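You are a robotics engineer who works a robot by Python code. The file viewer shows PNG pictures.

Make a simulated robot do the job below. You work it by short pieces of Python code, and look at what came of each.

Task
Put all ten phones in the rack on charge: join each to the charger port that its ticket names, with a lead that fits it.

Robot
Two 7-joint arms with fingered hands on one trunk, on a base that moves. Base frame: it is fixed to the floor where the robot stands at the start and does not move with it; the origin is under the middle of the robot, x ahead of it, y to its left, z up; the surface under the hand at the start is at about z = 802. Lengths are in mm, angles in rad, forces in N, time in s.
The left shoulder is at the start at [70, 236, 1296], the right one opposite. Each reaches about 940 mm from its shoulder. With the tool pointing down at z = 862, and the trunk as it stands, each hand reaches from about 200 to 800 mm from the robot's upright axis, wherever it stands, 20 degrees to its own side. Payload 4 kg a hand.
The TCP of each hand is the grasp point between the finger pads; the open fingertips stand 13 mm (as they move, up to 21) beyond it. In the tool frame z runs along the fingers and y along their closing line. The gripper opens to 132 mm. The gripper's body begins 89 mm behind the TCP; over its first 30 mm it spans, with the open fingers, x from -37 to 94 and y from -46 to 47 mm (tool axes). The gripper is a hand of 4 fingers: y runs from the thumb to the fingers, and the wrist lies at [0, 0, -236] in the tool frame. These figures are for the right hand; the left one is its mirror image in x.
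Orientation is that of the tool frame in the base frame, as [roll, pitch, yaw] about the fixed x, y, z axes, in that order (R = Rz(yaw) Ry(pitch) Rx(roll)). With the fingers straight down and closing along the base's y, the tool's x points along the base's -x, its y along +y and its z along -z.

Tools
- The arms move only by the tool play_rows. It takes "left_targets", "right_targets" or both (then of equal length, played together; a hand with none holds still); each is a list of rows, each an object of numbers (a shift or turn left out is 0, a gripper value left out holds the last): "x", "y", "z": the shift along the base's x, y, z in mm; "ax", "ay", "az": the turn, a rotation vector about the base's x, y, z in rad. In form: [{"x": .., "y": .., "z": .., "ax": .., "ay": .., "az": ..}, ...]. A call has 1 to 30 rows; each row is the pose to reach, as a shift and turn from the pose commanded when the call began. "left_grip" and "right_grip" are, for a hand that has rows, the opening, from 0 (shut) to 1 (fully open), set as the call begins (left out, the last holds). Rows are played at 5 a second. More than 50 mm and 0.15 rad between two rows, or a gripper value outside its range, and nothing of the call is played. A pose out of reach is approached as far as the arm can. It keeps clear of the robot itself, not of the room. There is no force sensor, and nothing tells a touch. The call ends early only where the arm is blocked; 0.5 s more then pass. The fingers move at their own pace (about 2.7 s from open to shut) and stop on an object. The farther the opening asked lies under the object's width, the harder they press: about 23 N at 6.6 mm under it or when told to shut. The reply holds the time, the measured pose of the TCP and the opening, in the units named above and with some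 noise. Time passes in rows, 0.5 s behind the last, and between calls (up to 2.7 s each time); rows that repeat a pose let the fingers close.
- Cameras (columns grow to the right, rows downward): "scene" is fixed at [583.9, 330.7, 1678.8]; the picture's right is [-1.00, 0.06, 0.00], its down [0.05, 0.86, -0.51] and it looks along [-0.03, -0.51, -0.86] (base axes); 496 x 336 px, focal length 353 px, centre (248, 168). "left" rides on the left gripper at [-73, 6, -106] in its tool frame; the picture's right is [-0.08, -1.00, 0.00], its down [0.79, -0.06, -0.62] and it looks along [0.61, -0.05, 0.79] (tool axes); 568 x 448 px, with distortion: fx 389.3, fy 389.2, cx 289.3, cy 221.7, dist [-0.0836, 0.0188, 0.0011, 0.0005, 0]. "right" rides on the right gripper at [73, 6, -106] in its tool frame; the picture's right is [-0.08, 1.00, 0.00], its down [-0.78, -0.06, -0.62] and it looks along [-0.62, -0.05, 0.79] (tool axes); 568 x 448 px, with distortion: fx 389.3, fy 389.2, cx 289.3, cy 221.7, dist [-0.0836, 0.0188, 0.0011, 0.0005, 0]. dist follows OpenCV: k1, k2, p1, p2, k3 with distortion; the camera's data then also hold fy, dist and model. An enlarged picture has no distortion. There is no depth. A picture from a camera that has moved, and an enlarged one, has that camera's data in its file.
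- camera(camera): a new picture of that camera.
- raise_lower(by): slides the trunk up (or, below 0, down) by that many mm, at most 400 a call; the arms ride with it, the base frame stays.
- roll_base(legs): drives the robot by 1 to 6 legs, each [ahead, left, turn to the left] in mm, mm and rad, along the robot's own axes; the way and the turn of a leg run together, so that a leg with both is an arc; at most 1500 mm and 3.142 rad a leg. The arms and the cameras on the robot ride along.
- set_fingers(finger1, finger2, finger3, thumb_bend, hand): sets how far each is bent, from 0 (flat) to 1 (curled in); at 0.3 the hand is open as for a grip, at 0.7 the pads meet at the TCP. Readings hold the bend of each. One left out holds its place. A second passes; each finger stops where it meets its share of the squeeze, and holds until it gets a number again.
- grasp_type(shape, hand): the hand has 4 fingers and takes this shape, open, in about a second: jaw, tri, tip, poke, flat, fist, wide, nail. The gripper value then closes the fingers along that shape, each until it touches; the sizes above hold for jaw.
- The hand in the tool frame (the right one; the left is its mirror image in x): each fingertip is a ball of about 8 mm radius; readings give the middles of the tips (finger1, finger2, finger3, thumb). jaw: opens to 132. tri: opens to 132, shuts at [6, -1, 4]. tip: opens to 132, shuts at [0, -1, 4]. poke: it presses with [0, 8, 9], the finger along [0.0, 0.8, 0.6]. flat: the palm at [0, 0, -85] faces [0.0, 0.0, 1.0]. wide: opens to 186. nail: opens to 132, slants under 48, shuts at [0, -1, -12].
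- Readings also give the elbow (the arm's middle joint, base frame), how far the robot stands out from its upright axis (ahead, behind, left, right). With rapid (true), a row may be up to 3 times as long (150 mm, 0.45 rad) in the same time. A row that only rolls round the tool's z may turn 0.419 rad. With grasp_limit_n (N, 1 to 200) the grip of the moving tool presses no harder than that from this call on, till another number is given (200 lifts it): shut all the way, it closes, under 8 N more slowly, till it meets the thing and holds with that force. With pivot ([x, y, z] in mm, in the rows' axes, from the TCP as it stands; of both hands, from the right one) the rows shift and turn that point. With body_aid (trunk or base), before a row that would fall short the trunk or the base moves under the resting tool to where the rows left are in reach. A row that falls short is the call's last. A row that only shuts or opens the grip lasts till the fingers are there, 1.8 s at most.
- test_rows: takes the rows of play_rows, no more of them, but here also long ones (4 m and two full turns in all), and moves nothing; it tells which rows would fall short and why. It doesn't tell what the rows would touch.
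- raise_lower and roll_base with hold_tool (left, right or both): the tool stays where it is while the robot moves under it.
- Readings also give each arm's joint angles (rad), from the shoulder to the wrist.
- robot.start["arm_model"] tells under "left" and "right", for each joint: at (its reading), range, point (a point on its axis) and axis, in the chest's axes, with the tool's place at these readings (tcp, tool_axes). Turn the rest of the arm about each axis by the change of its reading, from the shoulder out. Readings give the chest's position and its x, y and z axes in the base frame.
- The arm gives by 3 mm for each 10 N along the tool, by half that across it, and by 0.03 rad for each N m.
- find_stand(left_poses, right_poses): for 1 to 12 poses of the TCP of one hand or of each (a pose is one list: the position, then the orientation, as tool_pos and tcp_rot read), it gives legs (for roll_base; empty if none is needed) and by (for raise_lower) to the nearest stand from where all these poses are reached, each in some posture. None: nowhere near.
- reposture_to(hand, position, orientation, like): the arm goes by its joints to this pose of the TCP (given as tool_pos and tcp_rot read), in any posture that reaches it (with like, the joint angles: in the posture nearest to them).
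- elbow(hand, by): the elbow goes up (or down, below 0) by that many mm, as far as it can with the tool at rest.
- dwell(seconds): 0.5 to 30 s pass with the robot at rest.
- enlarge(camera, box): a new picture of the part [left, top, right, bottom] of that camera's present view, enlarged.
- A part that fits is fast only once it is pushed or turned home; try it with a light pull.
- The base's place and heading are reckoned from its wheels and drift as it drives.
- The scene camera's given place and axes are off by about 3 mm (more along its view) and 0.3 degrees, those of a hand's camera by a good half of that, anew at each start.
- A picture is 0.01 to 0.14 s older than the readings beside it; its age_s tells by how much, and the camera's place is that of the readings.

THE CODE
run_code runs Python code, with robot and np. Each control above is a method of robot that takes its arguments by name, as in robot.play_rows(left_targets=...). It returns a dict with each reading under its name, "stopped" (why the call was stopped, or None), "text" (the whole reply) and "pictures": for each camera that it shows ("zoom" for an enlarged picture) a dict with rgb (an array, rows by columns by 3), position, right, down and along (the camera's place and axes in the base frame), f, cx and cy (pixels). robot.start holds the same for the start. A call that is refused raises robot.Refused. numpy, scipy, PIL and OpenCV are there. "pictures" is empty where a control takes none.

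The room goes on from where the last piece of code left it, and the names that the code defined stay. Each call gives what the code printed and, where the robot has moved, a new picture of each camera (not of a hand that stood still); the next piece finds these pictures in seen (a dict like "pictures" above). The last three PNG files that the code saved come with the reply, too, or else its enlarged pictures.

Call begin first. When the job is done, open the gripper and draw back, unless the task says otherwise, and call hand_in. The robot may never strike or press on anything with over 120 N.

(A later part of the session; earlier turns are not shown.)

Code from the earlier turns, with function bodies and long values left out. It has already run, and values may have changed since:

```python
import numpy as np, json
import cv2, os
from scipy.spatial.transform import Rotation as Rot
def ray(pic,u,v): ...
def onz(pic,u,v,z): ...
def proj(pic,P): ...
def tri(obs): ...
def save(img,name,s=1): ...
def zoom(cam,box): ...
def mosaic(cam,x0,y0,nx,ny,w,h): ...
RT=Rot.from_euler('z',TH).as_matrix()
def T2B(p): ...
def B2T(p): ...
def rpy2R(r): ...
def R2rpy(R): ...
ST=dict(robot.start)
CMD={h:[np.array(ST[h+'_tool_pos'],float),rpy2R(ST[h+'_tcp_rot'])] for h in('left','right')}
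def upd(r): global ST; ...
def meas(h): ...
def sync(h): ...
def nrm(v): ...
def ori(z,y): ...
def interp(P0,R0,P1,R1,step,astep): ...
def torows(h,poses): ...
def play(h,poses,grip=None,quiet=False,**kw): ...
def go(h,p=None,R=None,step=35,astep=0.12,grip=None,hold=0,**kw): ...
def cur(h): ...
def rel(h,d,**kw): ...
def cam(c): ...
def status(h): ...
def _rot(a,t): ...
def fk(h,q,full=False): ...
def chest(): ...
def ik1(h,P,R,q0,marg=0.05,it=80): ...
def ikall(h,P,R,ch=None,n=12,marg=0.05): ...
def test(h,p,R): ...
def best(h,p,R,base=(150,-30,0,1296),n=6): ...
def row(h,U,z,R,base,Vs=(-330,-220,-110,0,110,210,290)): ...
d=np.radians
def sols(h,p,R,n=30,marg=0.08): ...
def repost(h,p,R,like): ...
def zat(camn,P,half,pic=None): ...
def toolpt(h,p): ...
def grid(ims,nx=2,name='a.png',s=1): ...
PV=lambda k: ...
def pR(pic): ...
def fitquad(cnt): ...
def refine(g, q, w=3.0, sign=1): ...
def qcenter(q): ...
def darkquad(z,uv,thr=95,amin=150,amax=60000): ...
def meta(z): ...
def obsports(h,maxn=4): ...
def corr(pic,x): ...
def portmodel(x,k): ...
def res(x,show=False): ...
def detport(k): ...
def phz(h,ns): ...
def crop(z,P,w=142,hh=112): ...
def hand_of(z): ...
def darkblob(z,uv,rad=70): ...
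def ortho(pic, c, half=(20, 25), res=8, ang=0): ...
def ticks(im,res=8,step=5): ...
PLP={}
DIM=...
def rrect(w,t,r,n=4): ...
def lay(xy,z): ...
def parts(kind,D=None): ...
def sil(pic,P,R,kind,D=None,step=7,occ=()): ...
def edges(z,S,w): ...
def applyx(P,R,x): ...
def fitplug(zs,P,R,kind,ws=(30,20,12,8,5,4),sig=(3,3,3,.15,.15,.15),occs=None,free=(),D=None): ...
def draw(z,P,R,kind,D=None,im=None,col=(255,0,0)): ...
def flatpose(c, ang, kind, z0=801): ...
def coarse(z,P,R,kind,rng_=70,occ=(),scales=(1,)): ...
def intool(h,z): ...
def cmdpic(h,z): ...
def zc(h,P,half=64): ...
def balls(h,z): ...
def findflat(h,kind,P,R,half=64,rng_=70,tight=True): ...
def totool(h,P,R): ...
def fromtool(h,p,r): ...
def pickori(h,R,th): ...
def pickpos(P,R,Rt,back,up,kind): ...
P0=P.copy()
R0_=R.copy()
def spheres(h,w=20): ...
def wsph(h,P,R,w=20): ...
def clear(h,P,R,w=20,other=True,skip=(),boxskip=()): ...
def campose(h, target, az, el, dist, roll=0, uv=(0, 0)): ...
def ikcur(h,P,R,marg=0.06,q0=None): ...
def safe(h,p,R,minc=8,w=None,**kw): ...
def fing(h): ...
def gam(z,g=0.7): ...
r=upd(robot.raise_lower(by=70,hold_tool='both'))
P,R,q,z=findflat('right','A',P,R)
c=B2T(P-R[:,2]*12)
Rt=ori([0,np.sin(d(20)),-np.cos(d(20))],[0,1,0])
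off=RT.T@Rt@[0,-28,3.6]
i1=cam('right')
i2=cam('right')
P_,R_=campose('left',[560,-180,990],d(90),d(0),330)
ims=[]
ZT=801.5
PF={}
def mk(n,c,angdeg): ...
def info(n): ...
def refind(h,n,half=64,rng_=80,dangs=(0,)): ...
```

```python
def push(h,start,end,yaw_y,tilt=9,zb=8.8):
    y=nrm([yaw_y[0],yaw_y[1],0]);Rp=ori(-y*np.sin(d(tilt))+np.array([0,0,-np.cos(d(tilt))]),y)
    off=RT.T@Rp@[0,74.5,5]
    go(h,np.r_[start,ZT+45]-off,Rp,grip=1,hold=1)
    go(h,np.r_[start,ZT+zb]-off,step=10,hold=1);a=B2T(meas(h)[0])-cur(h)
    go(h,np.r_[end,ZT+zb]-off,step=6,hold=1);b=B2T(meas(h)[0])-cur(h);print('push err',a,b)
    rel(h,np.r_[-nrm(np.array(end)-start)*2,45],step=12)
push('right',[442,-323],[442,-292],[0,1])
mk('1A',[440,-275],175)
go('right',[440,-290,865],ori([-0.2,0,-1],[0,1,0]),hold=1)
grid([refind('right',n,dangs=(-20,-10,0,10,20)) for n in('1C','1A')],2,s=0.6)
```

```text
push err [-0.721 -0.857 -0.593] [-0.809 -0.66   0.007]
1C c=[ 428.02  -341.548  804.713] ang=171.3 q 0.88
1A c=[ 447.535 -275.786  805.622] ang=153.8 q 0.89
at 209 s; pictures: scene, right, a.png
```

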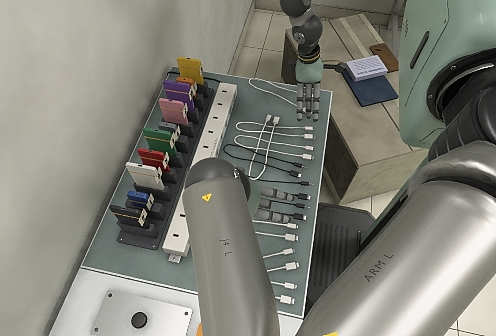

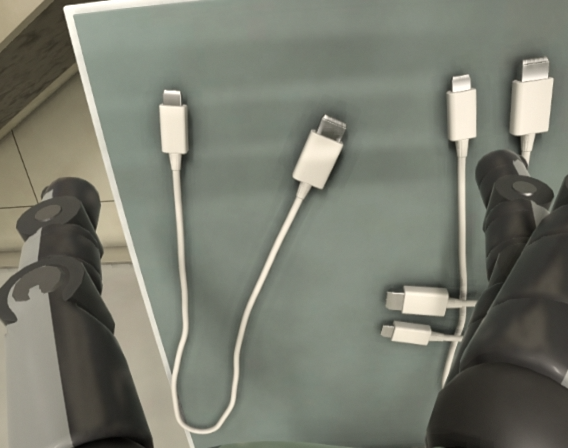

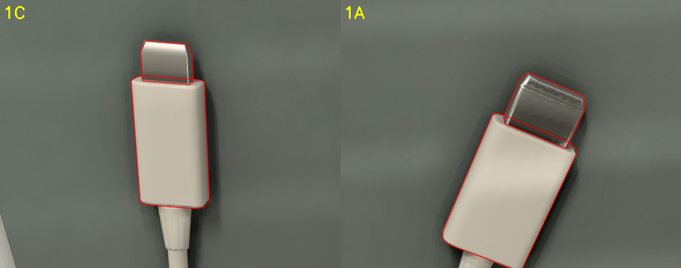

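```python
def nailpose(h,n,back,up,s=1,roll=0):
    P,R=PF[n];Rt=pickori(h,R,0)
    if s<0:Rt=Rt@np.diag([-1,-1,1.])
    Rt=Rt@Rot.from_euler('x',-roll).as_matrix()
    c=P-R[:,2]*back;c[2]=ZT+up
    return B2T(c-Rt@[0,-0.7,-1.3]),Rt
h='right';n='1A';kind='A'
upd(robot.grasp_type(shape='nail',hand=h))
p,Rt=nailpose(h,n,12,25,1,d(2));print(RT.T@Rt)
go(h,p,Rt,grip=0.195,hold=6);print(fing(h))
im=refind(h,n)
p,Rt=nailpose(h,n,12,4,1,d(2));go(h,p,Rt,step=10,hold=1)
tg=B2T(PF[n][0]-PF[n][1][:,2]*12)
P_,R_=campose('left',tg,d(38),d(20),290);print(clear('left',P_,R_,70))
safe('left',B2T(P_)+[0,120,60],R_);safe('left',B2T(P_),R_,hold=1)
for up in(2,0,-1):
    p,Rt=nailpose(h,n,12,up,1,d(2));go(h,p,Rt,hold=1);print(up,cur(h),B2T(meas(h)[0]),fing(h))
im2=refind(h,n,half=76,rng_=30)
grid([im,im2,gam(zat('left',T2B(tg),48))],2)
```

```text
[[-0.897  0.441  0.015]
 [ 0.441  0.897  0.031]
 [ 0.     0.035 -0.999]]
f[-0.2, 19.8, -11.6] t[0.5, -24.3, -12.9] s[-23.8, 101.1, -10.3] w26.7 b[0.02, 0.69, 0.03, 0.5]
1A c=[ 448.219 -276.607  805.12 ] ang=153.9 q 0.86
(np.float64(35.2), 'table', 15)
2 [ 448.636 -275.982  802.225] [ 447.601 -278.019  801.4  ] f[-0.2, 19.8, -11.6] t[-0.1, -23.0, -12.8] s[-23.8, 101.1, -10.3] w25.3 b[0.01, 0.68, 0.03, 0.51]
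0 [ 448.636 -275.982  800.225] [ 447.422 -276.616  799.8  ] f[-0.2, 19.8, -11.6] t[-0.1, -23.0, -12.8] s[-23.8, 101.1, -10.3] w25.3 b[0.01, 0.68, 0.03, 0.51]
-1 [ 448.636 -275.982  799.225] [ 448.861 -276.946  799.2  ] f[-0.2, 19.8, -11.6] t[-0.2, -21.9, -13.1] s[-23.1, 100.9, -11.5] w25.5 b[0.01, 0.68, 0.02, 0.51]
1A c=[ 448.493 -276.153  804.907] ang=154.1 q 0.86
at 221 s; pictures: scene, right, left, a.png
```

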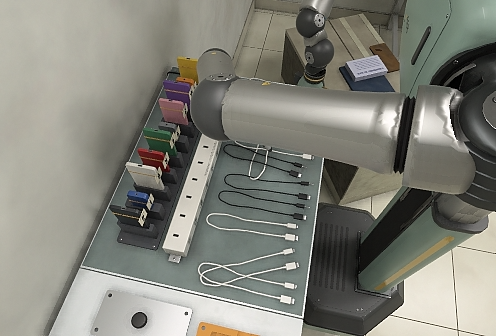

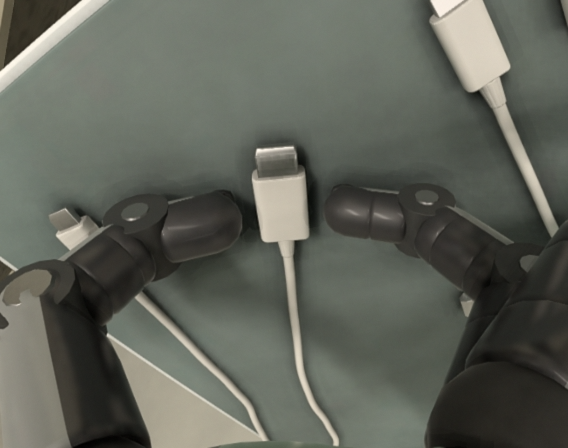

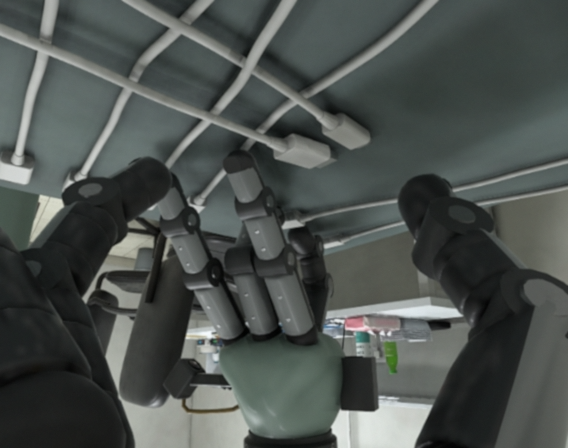

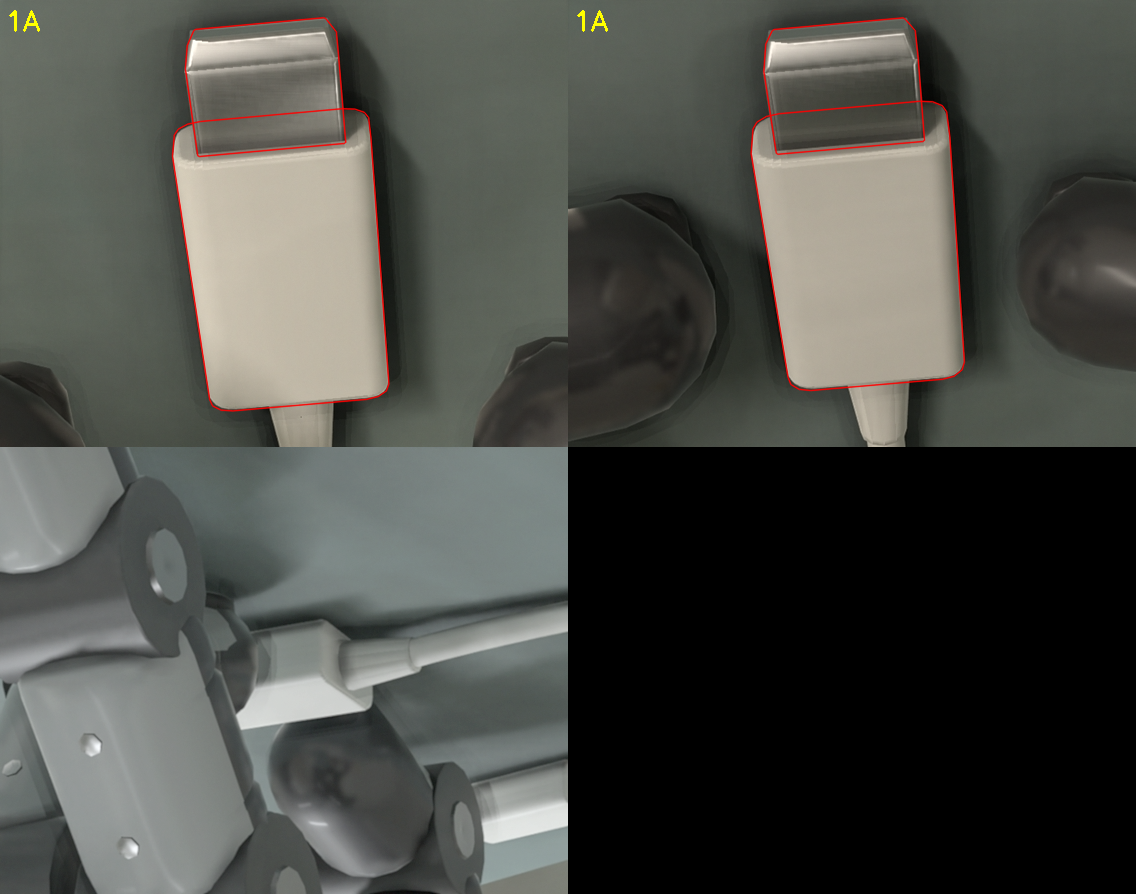

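```python
p,Rt=nailpose(h,n,12,-2.5,1,d(2));go(h,p,Rt,hold=1);print(cur(h),B2T(meas(h)[0]),fing(h))
go(h,grip=0,hold=6,grasp_limit_n=5);print(fing(h))
def inhand(h,kind,pt,rt,half=76,rng_=40,sig=(3,3,3,.15,.15,.15)):
    P,R=fromtool(h,pt,rt);z=zc(h,P+R@[0,0,-8],half);oc=balls(h,z)
    P1,sc=coarse(z,P,R,kind,rng_,oc)
    P1,R1,q,_=fitplug([z],P1,R,kind,ws=(14,9,6,4),sig=sig,occs=[oc])
    pt,rt=totool(h,P1,R1);print('inhand',pt,'a',rt[:,2],'w',rt[:,0],'q %.2f'%q);return pt,rt,draw(z,P1,R1,kind)
pt,rt=totool(h,*PF[n]);pt,rt,im=inhand(h,kind,pt,rt);ims=[im,gam(zat('left',T2B(tg),48))]
rel(h,[0,0,32],step=8,hold=1);print(fing(h))
pt,rt,im=inhand(h,kind,pt,rt);ims+=[im,gam(zat('left',T2B(tg+[0,0,28]),48))]
grid(ims)
```

```text
[ 448.908 -275.526  797.725] [ 448.668 -276.999  799.1  ] f[-0.2, 19.8, -11.6] t[-0.2, -21.9, -13.1] s[-23.1, 100.9, -11.5] w25.6 b[0.01, 0.68, 0.01, 0.51]
f[-0.3, 12.4, -10.7] t[-0.7, -17.5, -12.2] s[-23.7, 94.7, -4.8] w10.5 b[0.08, 0.73, 0.09, 0.55]
inhand [12.402 -1.225 -5.932] a [ 1.     0.017 -0.017] w [ 0.018 -0.999  0.038] q 0.90
f[-0.3, 12.4, -10.7] t[-0.7, -17.5, -12.2] s[-23.2, 88.9, -0.6] w10.4 b[0.22, 0.73, 0.14, 0.55]
inhand [12.271 -1.263 -5.511] a [ 1.     0.016 -0.021] w [ 0.017 -0.998  0.057] q 0.81
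at 225 s; pictures: scene, right, a.png
```

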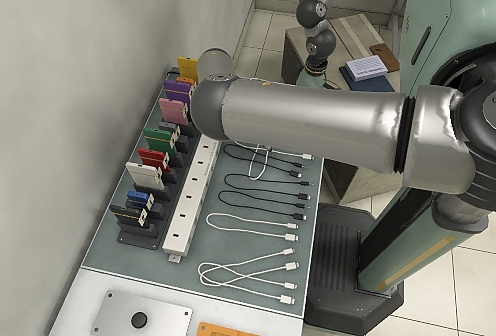

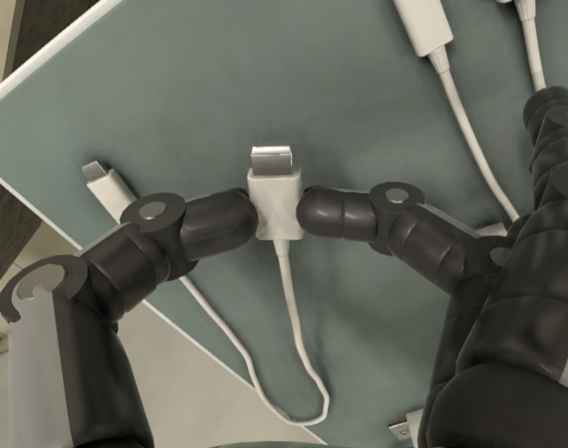

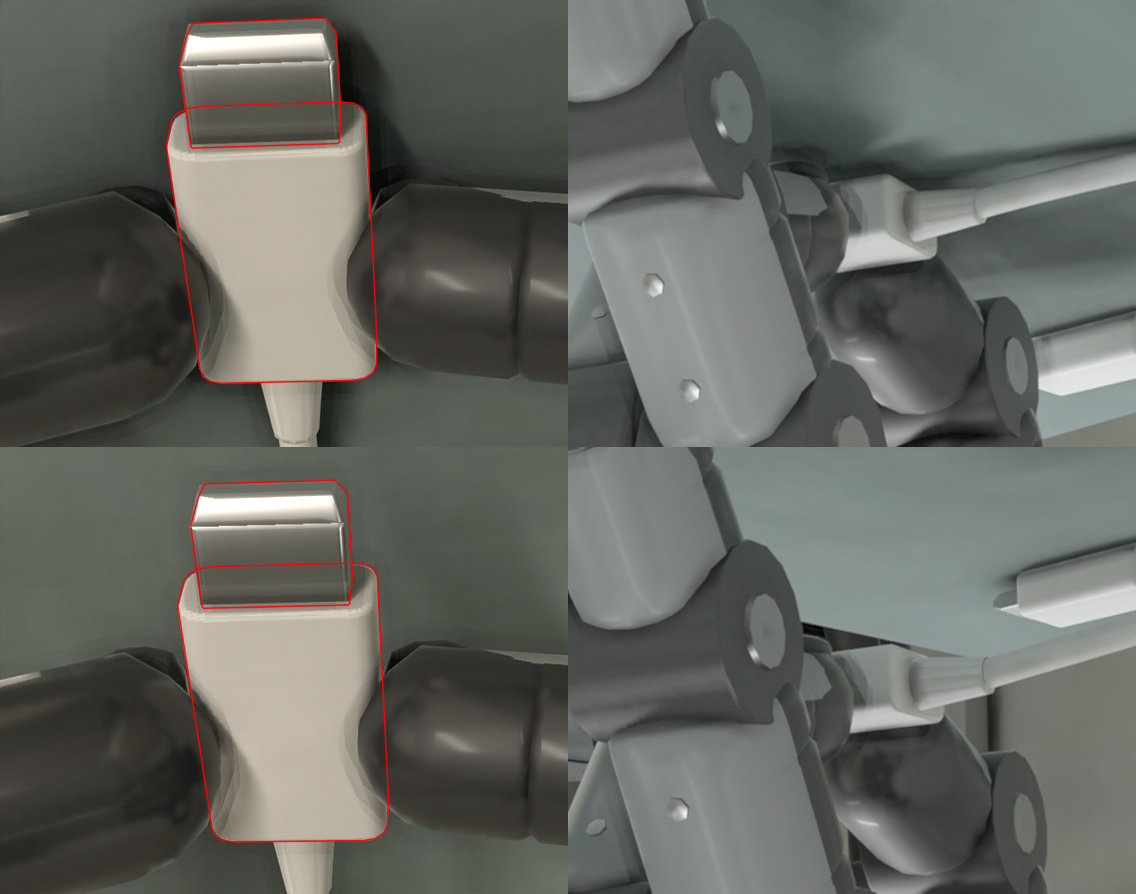

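```python
safe('left',[560,60,960],ori([0,-0.6,-1],[-1,0,0]))
rel('right',[30,40,90],step=15,hold=1)
def plugR(psi,dl):
    # psi: yaw of the tip from -U, positive towards +V ; dl: tip down
    hd=np.array([-np.cos(psi),np.sin(psi),0]);a=hd*np.cos(dl)+[0,0,-np.sin(dl)];t=hd*np.sin(dl)+[0,0,np.cos(dl)]
    return RT@np.stack([np.cross(t,a),t,a],1)
def gripR(h,Rp,al):
    # hand whose z makes the angle al with the plug axis, camera on the plug's top side
    a,t=Rp[:,2],Rp[:,1];z=a*np.cos(al)-t*np.sin(al);x=a*np.sin(al)+t*np.cos(al)
    if h=='left':x=-x
    return np.stack([x,np.cross(z,x),z],1)
base=(183,-16,0,1389)
for psi in(0,-30,-60,-90):
    for dl in(0,20,40):
        Rp=plugR(d(psi),d(dl));o=[]
        for p in([470,-200,930],[520,-100,930],[520,0,930],[520,150,930]):
            a=best('right',p,gripR('right',Rp,d(90)),base);b=best('left',p,gripR('left',Rp,d(25)),base)
            o.append('%s/%s'%tuple(' - ' if s is None else '%.1f'%s[0] for s in(a,b)))
        print(psi,dl,o)
save(cam('left'),'a.png',1.5)
```

```text
0 0 ['0.1/ - ', '0.3/ - ', '0.4/ - ', '0.1/ - ']
0 20 [' - / - ', '0.2/0.1', '0.2/0.3', '0.1/0.2']
0 40 ['0.0/0.0', '0.2/0.2', '0.2/0.4', '0.1/0.3']
-30 0 ['0.1/0.2', '0.3/0.4', '0.4/0.4', '0.1/0.2']
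-30 20 ['0.0/0.3', '0.1/0.4', '0.3/0.4', '0.3/0.4']
-30 40 ['0.0/0.2', '0.1/0.4', '0.2/0.4', '0.4/0.4']
-60 0 ['0.1/0.4', '0.3/0.4', '0.4/0.4', '0.1/0.4']
-60 20 ['0.0/0.4', '0.2/0.4', '0.3/0.4', '0.3/0.4']
-60 40 ['0.1/0.1', '0.2/0.4', '0.2/0.4', '0.4/0.4']
-90 0 ['0.1/0.4', '0.3/0.4', '0.4/0.4', '0.1/0.4']
-90 20 ['0.1/0.4', '0.3/0.4', '0.4/0.4', '0.4/0.4']
-90 40 ['0.3/0.2', '0.3/0.2', '0.4/0.2', '0.4/0.3']
at 230 s; pictures: scene, right, left, a.png
```

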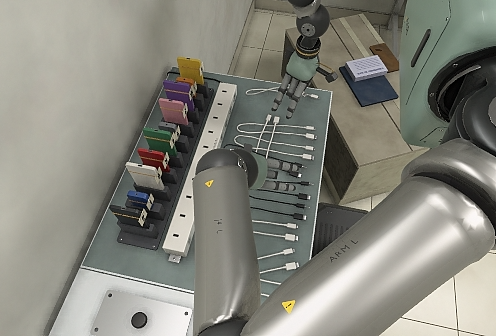

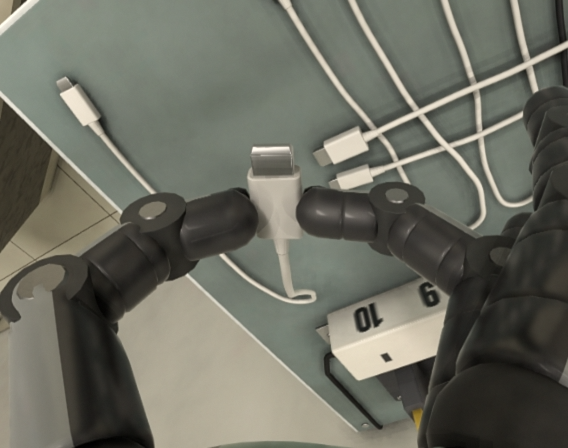

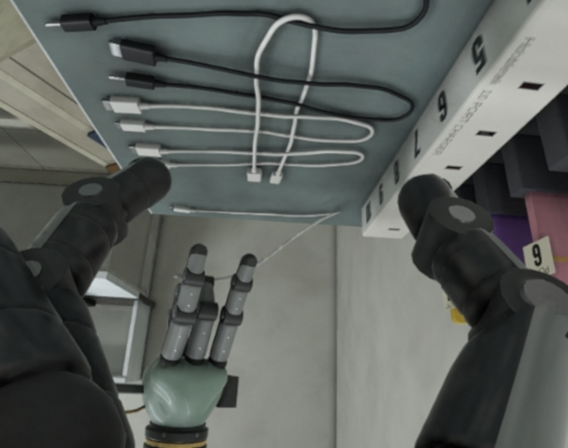

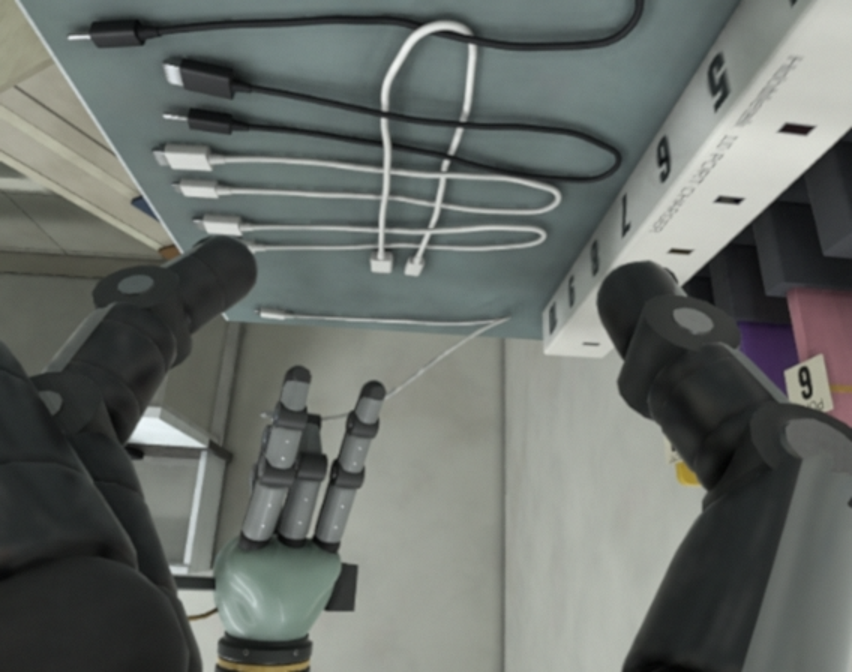

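```python
p,Rt=nailpose(h,n,12,12,1,d(2));go(h,p,Rt,step=15)
p,Rt=nailpose(h,n,12,-1,1,d(2));go(h,p,Rt,step=5,hold=1)
go(h,grip=0.195,hold=4);rel(h,[0,0,12],step=6,hold=1)
im=refind(h,n,half=76,rng_=50)
def nailpick(h,n,back,roll=d(2),s=1,press=-2.3,F=5):
    kind=n[-1];w=DIM[kind]['w']
    p,Rt=nailpose(h,n,back,6,s,roll);go(h,p,Rt,step=10,hold=1)
    im0=refind(h,n,half=76,rng_=40)
    p,Rt=nailpose(h,n,back,press,s,roll);go(h,p,Rt,step=4,hold=1);print('press',B2T(meas(h)[0])-cur(h))
    go(h,grip=0,hold=5,grasp_limit_n=F);pt,rt=totool(h,*PF[n])
    rel(h,[0,0,32],step=8,hold=1);print(fing(h))
    pt,rt,im=inhand(h,kind,pt+[0,0,2],rt)
    return pt,rt,[im0,im]
pt,rt,ims=nailpick(h,n,2.5)
grid(ims)
```

```text
1A c=[ 448.736 -279.839  804.919] ang=156.4 q 0.14
1A c=[ 445.471 -278.772  804.907] ang=158.7 q 0.20
press [-0.569  0.717  0.575]
f[0.3, 12.1, -11.6] t[0.7, -17.7, -13.7] s[-23.0, 92.2, -2.9] w12.6 b[0.12, 0.73, 0.12, 0.54]
inhand [ 3.706  0.371 -4.708] a [ 0.998 -0.018 -0.059] w [-0.023 -0.996 -0.092] q 0.41
at 240 s; pictures: scene, right, a.png
```

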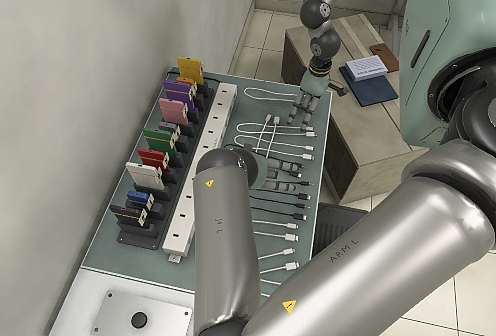

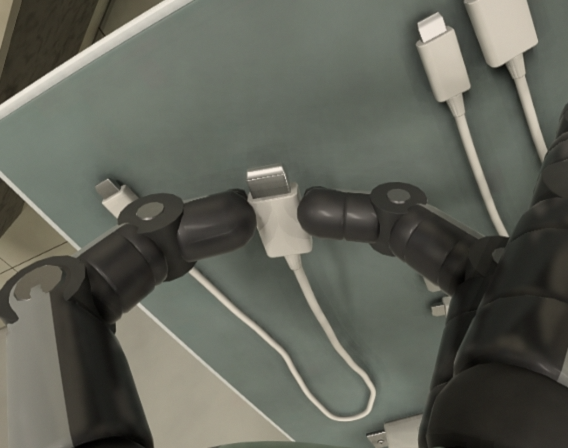

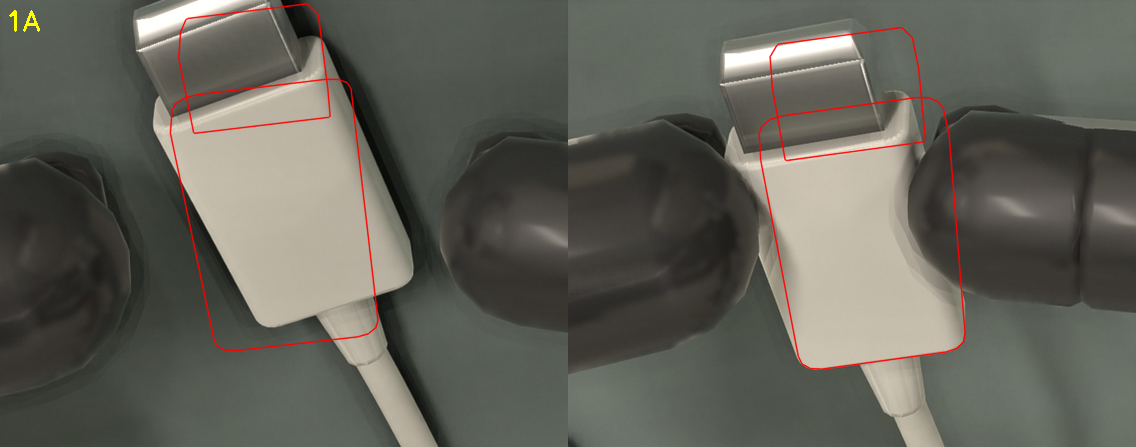

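```python
def grads(z):
    if '_gr' not in z:
        g=cv2.resize(z['rgb'].astype(np.float32),None,fx=0.5,fy=0.5,interpolation=cv2.INTER_AREA);g=cv2.GaussianBlur(g,(0,0),1.3)
        g=255*(np.maximum(g,1)/255)**0.7
        gx=np.gradient(g,axis=1).mean(2)/2;gy=np.gradient(g,axis=0).mean(2)/2
        z['_gr']=[np.pad(np.clip(np.abs(gx*np.cos(a)+gy*np.sin(a))-1.5*np.abs(gx*np.sin(a)-gy*np.cos(a)),0,2.5),300).astype(np.float32) for a in np.arange(24)*np.pi/24]
    return z['_gr']
def coarse(z,P,R,kind,rng_=70,occ=()):
    G=grads(z);r=rng_//2;S,_=sil(z,P,R,kind,occ=occ,step=9);sc=np.zeros((2*r+1,)*2,np.float32);H,W=G[0].shape
    for k,i,j,s,n,p in S:
        x,y=int(round(p[0]/2-.25))+300,int(round(p[1]/2-.25))+300
        if not(r<=x<W-r-1 and r<=y<H-r-1):continue
        sc+=G[int(round(np.arctan2(n[1],n[0])%np.pi/(np.pi/24)))%24][y-r:y+r+1,x-r:x+r+1]
    iy,ix=np.unravel_index(sc.argmax(),sc.shape);dep=(P-z['position'])@z['along']
    return P+(np.array(z['right'])*(ix-r)+np.array(z['down'])*(iy-r))*2*dep/z['f'],sc.max()/max(1,len(S))
def search(z,P,R,kind,rots,rng_,oc,sig,top=3,zfix=False):
    c=[]
    for rv in rots:
        Rr=R@Rot.from_rotvec(np.radians(rv)).as_matrix();P1,sc=coarse(z,P+(Rr-R)@[0,0,10],Rr,kind,rng_,oc);c.append((sc,P1,Rr))
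    c.sort(key=lambda x:-x[0]);o=z['position'];bs=None
    for sc,P1,R1 in c[:top]:
        if zfix:P1=o+(P1-o)*(P[2]-o[2])/(P1[2]-o[2])
        P1,R1,q,_=fitplug([z],P1,R1,kind,ws=(12,8,6,4),sig=sig,occs=[oc])
        if bs is None or q>bs[2]+0.02:bs=(P1,R1,q)
        if q>0.8:break
    return bs
def label(im,t):cv2.putText(im,t,(5,30),0,0.9,(255,255,0),2);return im
QQ={}
def flatten(n):
    P,R=PF[n];a=RT.T@R[:,2];return flatpose(B2T(P-R[:,2]*DIM[n[-1]]['l']/2),np.arctan2(a[1],a[0]),n[-1],ZT)
def refind(h,n,half=64,rng_=80,span=24):
    kind=n[-1];P,R=flatten(n);z=zc(h,P+R@[0,0,-9],half);oc=balls(h,z)
    P1,R1,q=search(z,P,R,kind,[(0,a,0) for a in np.arange(-span,span+1,6)],rng_,oc,(3,.5,3,.01,.15,.01),zfix=True)
    if q<0.65:
        P2,R2,q2=search(z,P1,R1,kind,[(0,a,b) for a in(-5,0,5) for b in(-30,-15,15,30)],40,oc,(3,1.5,3,.05,.15,.15))
        if q2>q+0.08:P1,R1,q=P2,R2,q2;print('  rolled',np.degrees(np.arcsin(R1[2,0])).round())
    PF[n]=(P1,R1);QQ[n]=q;print(info(n),'q %.2f'%q);return label(draw(z,P1,R1,kind),n)
def inhand(h,kind,pt,rt,half=76,rng_=40,sig=(3,3,3,.15,.15,.15),wide=False):
    P,R=fromtool(h,pt,rt);z=zc(h,P+R@[0,0,-8],half);oc=balls(h,z)
    P1,R1,q=search(z,P,R,kind,[(0,0,0)],rng_,oc,sig)
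    if q<0.65 or wide:
        P2,R2,q2=search(z,P,R,kind,[(c,a,b) for a in(-12,-6,0,6,12) for b in(-25,0,25) for c in(-15,0,15)],60,oc,sig,top=5)
        if q2>q:P1,R1,q=P2,R2,q2
    pt,rt=totool(h,P1,R1);QQ['hand']=q;print('inhand',pt,'a',rt[:,2],'w',rt[:,0],'q %.2f'%q);return pt,rt,draw(z,P1,R1,kind)
pt,rt,im0=inhand(h,kind,pt,rt)
rel(h,[0,0,-29],step=6,hold=1);go(h,grip=0.21,hold=4);rel(h,[0,0,25],step=8,hold=2)
im=refind(h,n)
grid([im0,im])
```

```text
inhand [ 5.026 -2.233 -7.265] a [ 0.986 -0.136 -0.1  ] w [-0.134 -0.991  0.027] q 0.71
1A c=[ 441.727 -276.479  805.225] ang=169.9 q 0.72
at 244 s; pictures: scene, right, a.png
```

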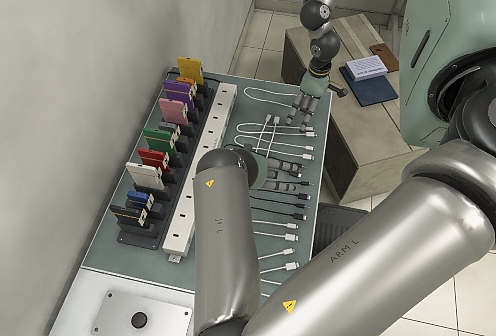

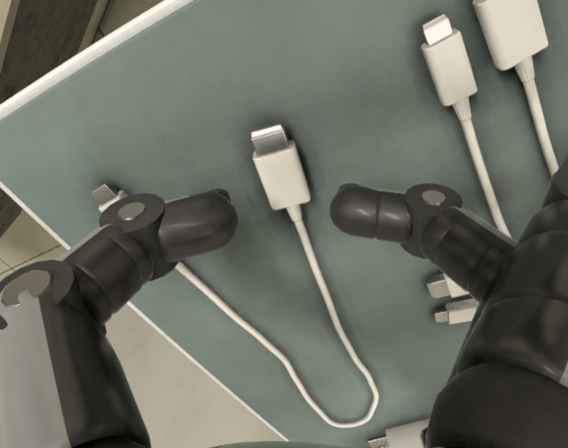

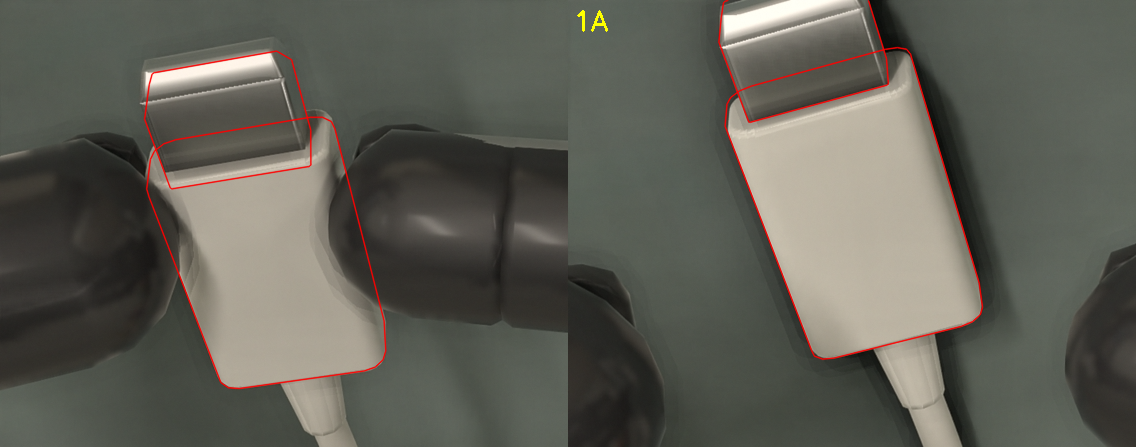

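```python
def nailpick(h,n,back,roll=d(2),s=1,press=-2.5,F=5,qmin=0.55,lift=32):
    kind=n[-1];w=DIM[kind]['w']
    p,Rt=nailpose(h,n,back,20,s,roll);go(h,p,Rt,step=20,grip=(w+9)/132,hold=1)
    p,Rt=nailpose(h,n,back,7,s,roll);go(h,p,Rt,step=8,hold=1)
    im0=refind(h,n,half=76,rng_=50,span=6)
    if QQ[n]<qmin:grid([im0]);raise RuntimeError('poor fit')
    p,Rt=nailpose(h,n,back,press,s,roll);go(h,p,Rt,step=4,hold=1);print('press',B2T(meas(h)[0])-cur(h))
    go(h,grip=0,hold=5,grasp_limit_n=F);pt,rt=totool(h,*PF[n])
    rel(h,[0,0,lift],step=8,hold=1);print(fing(h))
    pt[2]=-1.6-DIM[kind]['t']/2
    pt,rt,im=inhand(h,kind,pt,rt)
    return pt,rt,[im0,im]
pt,rt,ims=nailpick(h,n,2.5,roll=d(3))
grid(ims)
```

```text
1A c=[ 442.294 -276.293  805.549] ang=169.9 q 0.94
press [-1.291 -0.159  1.262]
f[0.0, 10.0, -10.7] t[0.6, -16.8, -13.4] s[-22.5, 86.2, -1.0] w10.9 b[0.11, 0.73, 0.17, 0.54]
inhand [ 3.059 -1.883 -6.453] a [ 0.999  0.006 -0.037] w [ 0.008 -0.998  0.054] q 0.83
at 251 s; pictures: scene, right, a.png
```

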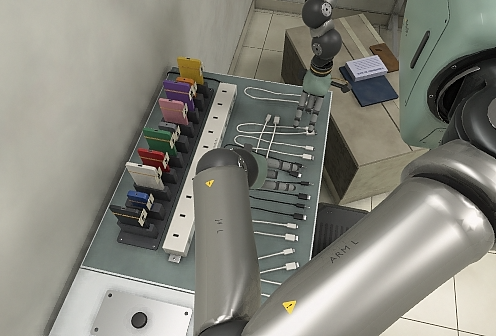

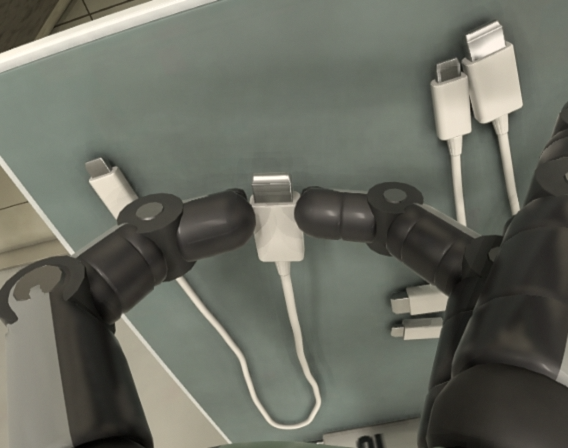

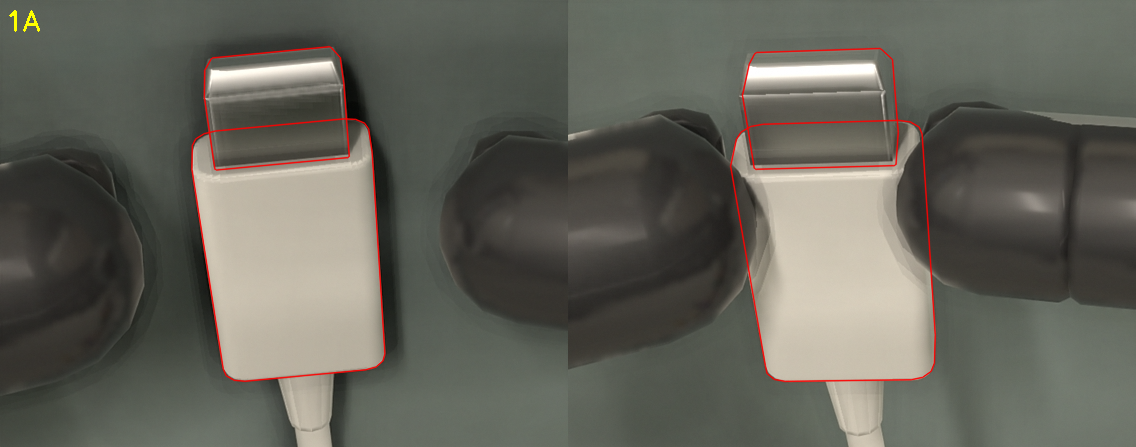

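```python
def spheres(h,w=20):
    a=w/2+7.7;b=w/2+8.8;k=0.45*(w-13)/2
    if ST[h+'_shape']=='nail':S=[(0,a,-11,8.5),(0,a+22,-18,10),(0,52+k,-47,10),(0,42,-68,10),(0,30,-90,11),(0,-b,-12.3,9.5),(0,-b-20,-18,11),(0,-52-k,-48,12),(0,-38,-70,11),(0,-25,-90,12)]
    else:S=[(0,a,4.7,8.5),(0,a+18,-12,10),(0,46+k,-44,10),(0,40,-68,10),(0,30,-90,11),(0,-b,3.5,9.5),(0,-b-11,-19,11),(0,-44-k,-50,12),(0,-35,-70,11),(0,-25,-90,12)]
    S+=[(0,0,-120,46),(73,6,-106,26),(45,6,-120,16),(0,0,-175,40),(0,0,-236,55)]
    for x in(23,-23):S+=[(x,97,-8,12),(x,85,-35,10.5),(x,65,-62,10.5),(x,48,-80,10),(x,30,-95,11)]
    S=np.array(S,float)
    if h=='left':S[:,0]*=-1
    return S
def placeplug(h,pt,rt,c,Rp):
    Rt=Rp@rt.T;return B2T(T2B(c)-Rt@pt),Rt
def takepose(h,P,R,back,al,stand=0,dt=-0.3):
    Rt=gripR(h,R,al);c=P-R[:,2]*back+R[:,1]*dt
    return B2T(c-Rt@[0,-0.5,4.2+stand]),Rt
HP={'right':(pt,rt)}
rel('right',[20,30,70],step=15)
p,Rt=placeplug('right',pt,rt,[490,-150,925],plugR(d(-30),d(10)));print(test('right',p,Rt)[:150])
safe('left',[600,100,1000],ori([0,-0.6,-1],[-0.7,-0.7,0]),grip=0.26)
go('right',p,Rt,step=15,astep=0.08,hold=1)
pt,rt,im0=inhand('right','A',pt,rt);P,R=fromtool('right',pt,rt)
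for s in(0,40):
    p,Rl=takepose('left',P,R,19,d(25),s);print(p,clear('left',T2B(p),Rl,34,skip=(0,5)),test('left',p,Rl)[:200])
```

```text
every row is in reach
right fingertips at the last pose, as now bent (base frame): [[390.0, -189.0, 912.0], [431.0, -262.0, 929.0], [436.0, -182.0, 92
inhand [ 3.325 -2.079 -6.557] a [ 0.996  0.003 -0.093] w [ 0.01  -0.996  0.084] q 0.83
[ 509.582 -139.533  929.198] (np.float64(13.5), 'hand', 1) every row is in reach
left fingertips at the last pose, as now bent (base frame): [[478.0, -370.0, 953.0], [455.0, -294.0, 926.0], [501.0, -362.0, 914.0], [442.0, -244.0, 928.0]]
[ 539.276 -122.956  950.256] (np.float64(48.3), 'hand', 1) every row is in reach
left fingertips at the last pose, as now bent (base frame): [[511.0, -362.0, 974.0], [488.0, -286.0, 947.0], [534.0, -354.0, 935.0], [475.0, -236.0, 950.0]]
at 258 s; pictures: scene, right, left, 437_zoom.png
```

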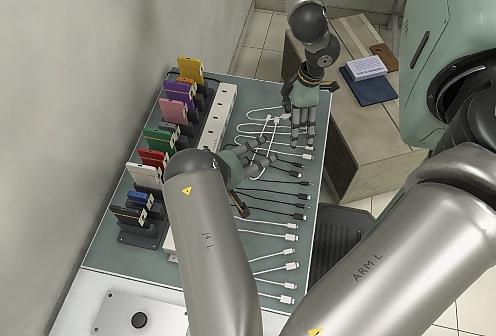

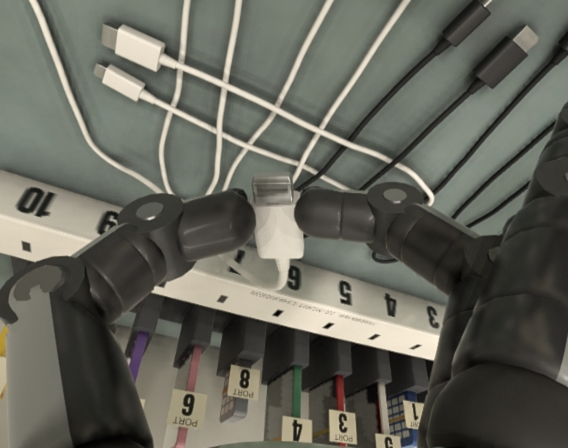

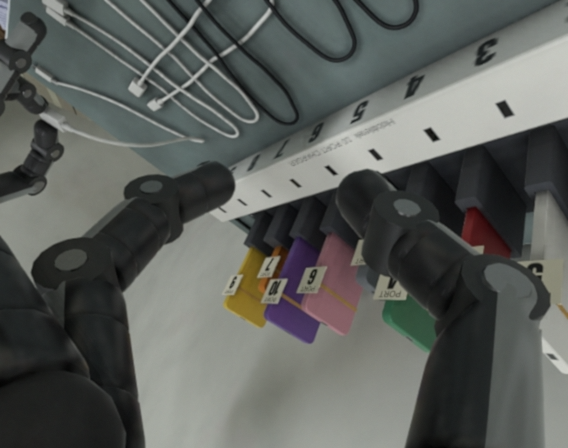

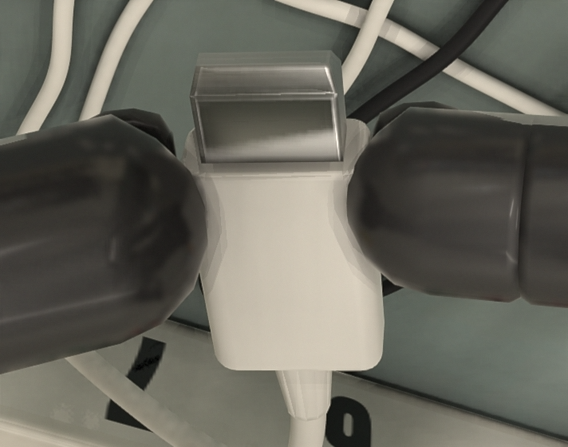

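```python
p,Rl=takepose('left',P,R,19,d(25),110);safe('left',p,Rl)
p,Rl=takepose('left',P,R,19,d(25),25);safe('left',p,Rl,step=15,hold=1);status('left');print(fing('left'))
ptl,rtl=totool('left',P,R);print(ptl)
def other(h):return 'left' if h=='right' else 'right'
def balls(h,z,also=True):
    o=[]
    for hh in((h,other(h)) if also else (h,)):
        F=np.array(ST[hh+'_fingertips']);P,R=CMD[hh]
        for k,r in((1,8.0),(3,9.2)):
            X=P+R@F[k];dep=(X-z['position'])@z['along']
            if dep>30:u,v=proj(z,X);o.append((u,v,z['f']*r/dep))
    return o
ptl,rtl,im=inhand('left','A',ptl,rtl,rng_=70,sig=(3,3,3,.05,.05,.05))
grid([im],1,s=1.5)
```

```text
left T [ 525.037 -129.109  943.9  ] cmd [ 528.141 -129.172  942.359] z [-0.741 -0.413 -0.53 ] y [ 0.504 -0.863 -0.031] w 33.9 q [1.243, 0.052, -1.817, 1.15, -1.148, 0.815, 1.662] elb [ 579.095  208.986 1254.9  ]
f[-0.5, 24.9, 4.5] t[-0.2, -26.2, 4.2] s[22.6, 103.3, -13.0] w33.9 b[0.01, 0.6, 0.01, 0.6]
[-8.302 -0.5   46.293]
inhand [-6.01   2.463 46.649] a [-0.374  0.     0.927] w [-0.004  1.    -0.002] q 0.88
at 264 s; pictures: scene, left, a.png
```

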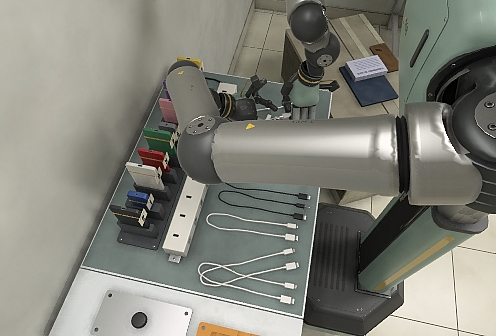

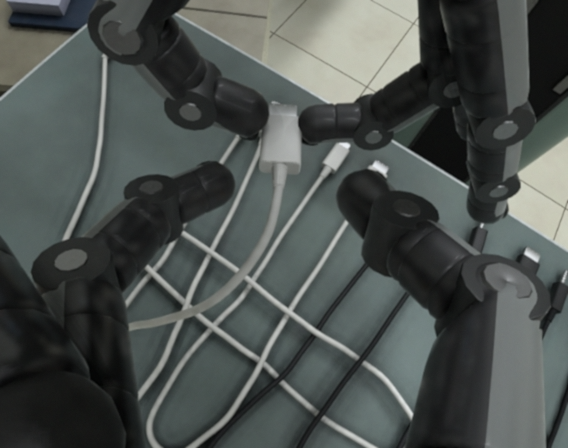

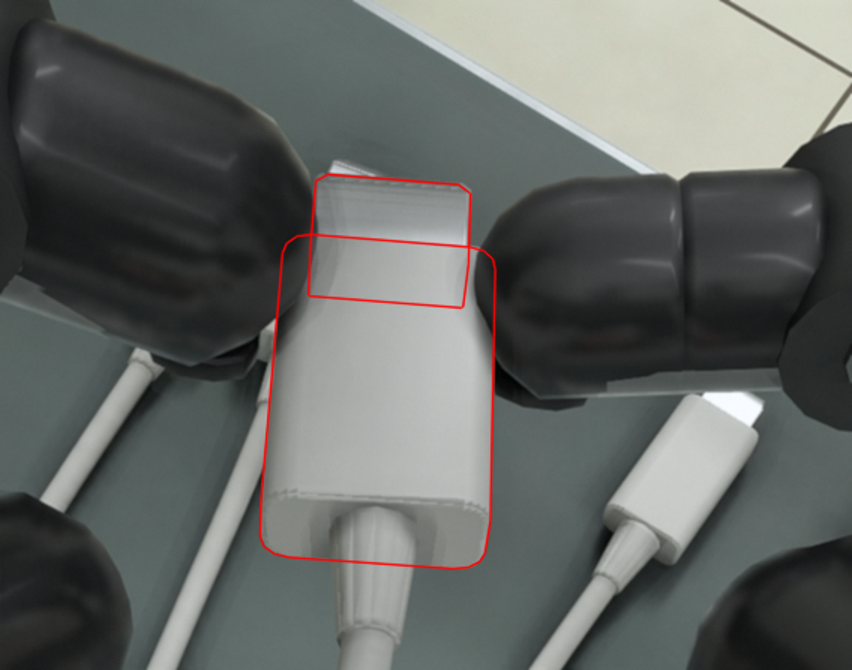

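```python
def drawballs(im,z,h,pt,rt,P,R):
    # balls of hand h, placed through the plug pose (P,R) of this picture
    F=np.array(ST[h+'_fingertips'])
    for k,r in((1,7.7),(3,8.8)):
        X=P+R@rt.T@(F[k]-pt);u,v=proj(z,X);cv2.circle(im,(int(u*8),int(v*8)),int(8*z['f']*r/((X-z['position'])@z['along'])),(0,255,0),1,cv2.LINE_AA,3)
    return im
def pinchinplug(h,pt,rt):
    F=np.array(ST[h+'_fingertips']);return [rt.T@(F[k]-pt) for k in(1,3)]
for s in(8,0):
    P,R=fromtool('left',ptl,rtl);p,Rl=takepose('left',P,R,19,d(25),s);go('left',p,Rl,step=8,hold=1,grip=0.2)
    ptl,rtl,im=inhand('left','A',*totool('left',P,R),rng_=30,sig=(3,3,3,.05,.05,.05))
print(pinchinplug('left',ptl,rtl),pinchinplug('right',pt,rt))
pt,rt,im2=inhand('right','A',pt,rt,half=100);P,R=fromtool('right',pt,rt);z=zc('right',P+R@[0,0,-8],100)
grid([im,drawballs(im2,z,'left',ptl,rtl,P,R)])
```

```text
inhand [-7.689 -1.571 30.621] a [-0.456  0.006  0.89 ] w [ 0.001  1.    -0.007] q 0.75
inhand [-9.163  0.024 21.448] a [-0.425  0.     0.905] w [-0.  1. -0.] q 0.77
[array([ 20.882,  -1.129, -18.915]), array([-22.718,  -1.221, -19.641])] [array([-12.419,   3.395,  -2.893]), array([14.064,  8.287, -2.115])]
inhand [ 3.145 -2.078 -6.222] a [ 0.995  0.002 -0.1  ] w [ 0.01  -0.997  0.076] q 0.86
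at 266 s; pictures: scene, left, a.png
```

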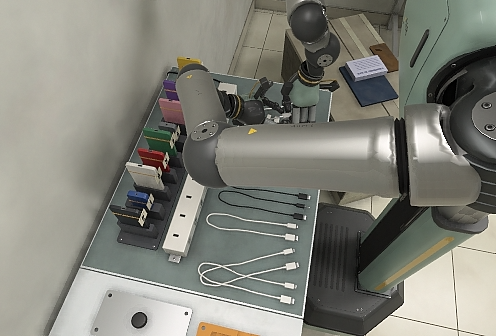

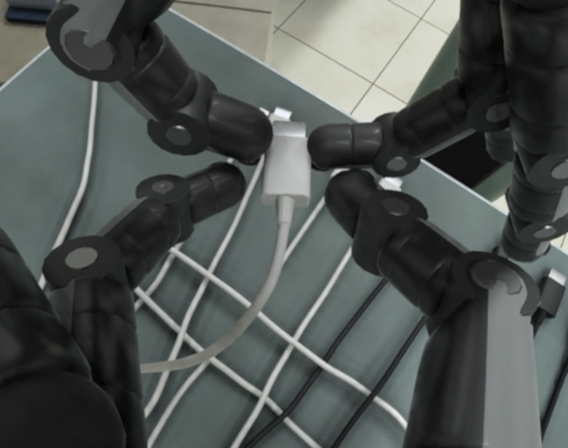

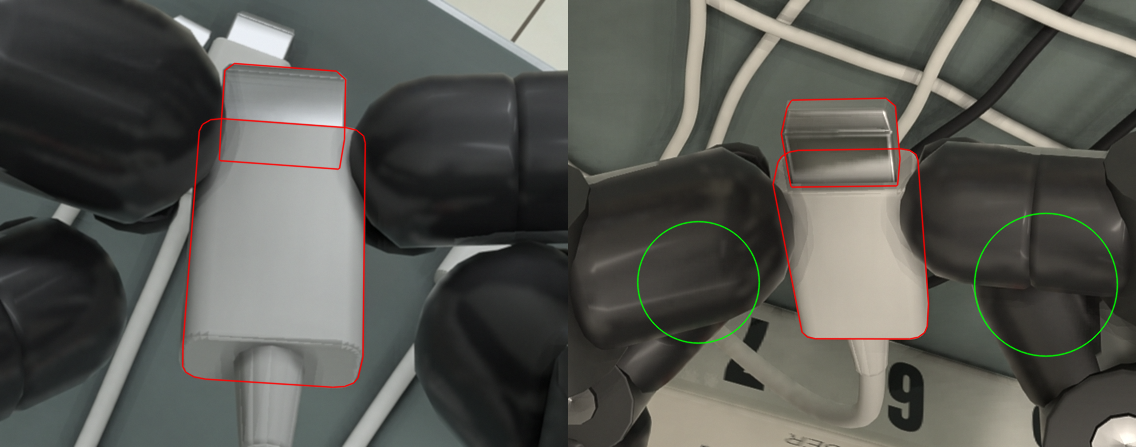

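```python
P,R=fromtool('left',ptl,rtl);p,Rl=takepose('left',P,R,20,d(25),0,dt=-0.3);go('left',p,Rl,hold=1)
go('left',grip=0,hold=6,grasp_limit_n=6);print(fing('left'),fing('right'))
ptl,rtl,im=inhand('left','A',*totool('left',P,R),rng_=30,sig=(3,3,3,.05,.05,.05),half=90)
pt,rt,im2=inhand('right','A',pt,rt,half=90)
print(pinchinplug('left',ptl,rtl));grid([im,im2])
```

```text
f[-0.6, 13.8, 4.1] t[-0.5, -16.5, 3.8] s[22.7, 78.4, 3.8] w11.2 b[0.25, 0.67, 0.25, 0.66] f[0.0, 10.0, -10.7] t[0.2, -19.0, -12.8] s[-22.8, 86.7, 0.1] w11.0 b[0.11, 0.73, 0.17, 0.54]
inhand [-9.736  0.025 21.256] a [-0.412  0.001  0.911] w [0.008 1.    0.003] q 0.88
inhand [ 3.269 -2.336 -6.428] a [ 0.994 -0.008 -0.106] w [ 0.002 -0.995  0.1  ] q 0.79
[array([ 13.802,  -1.148, -19.384]), array([-16.497,  -1.372, -19.724])]
at 269 s; pictures: scene, left, a.png
```

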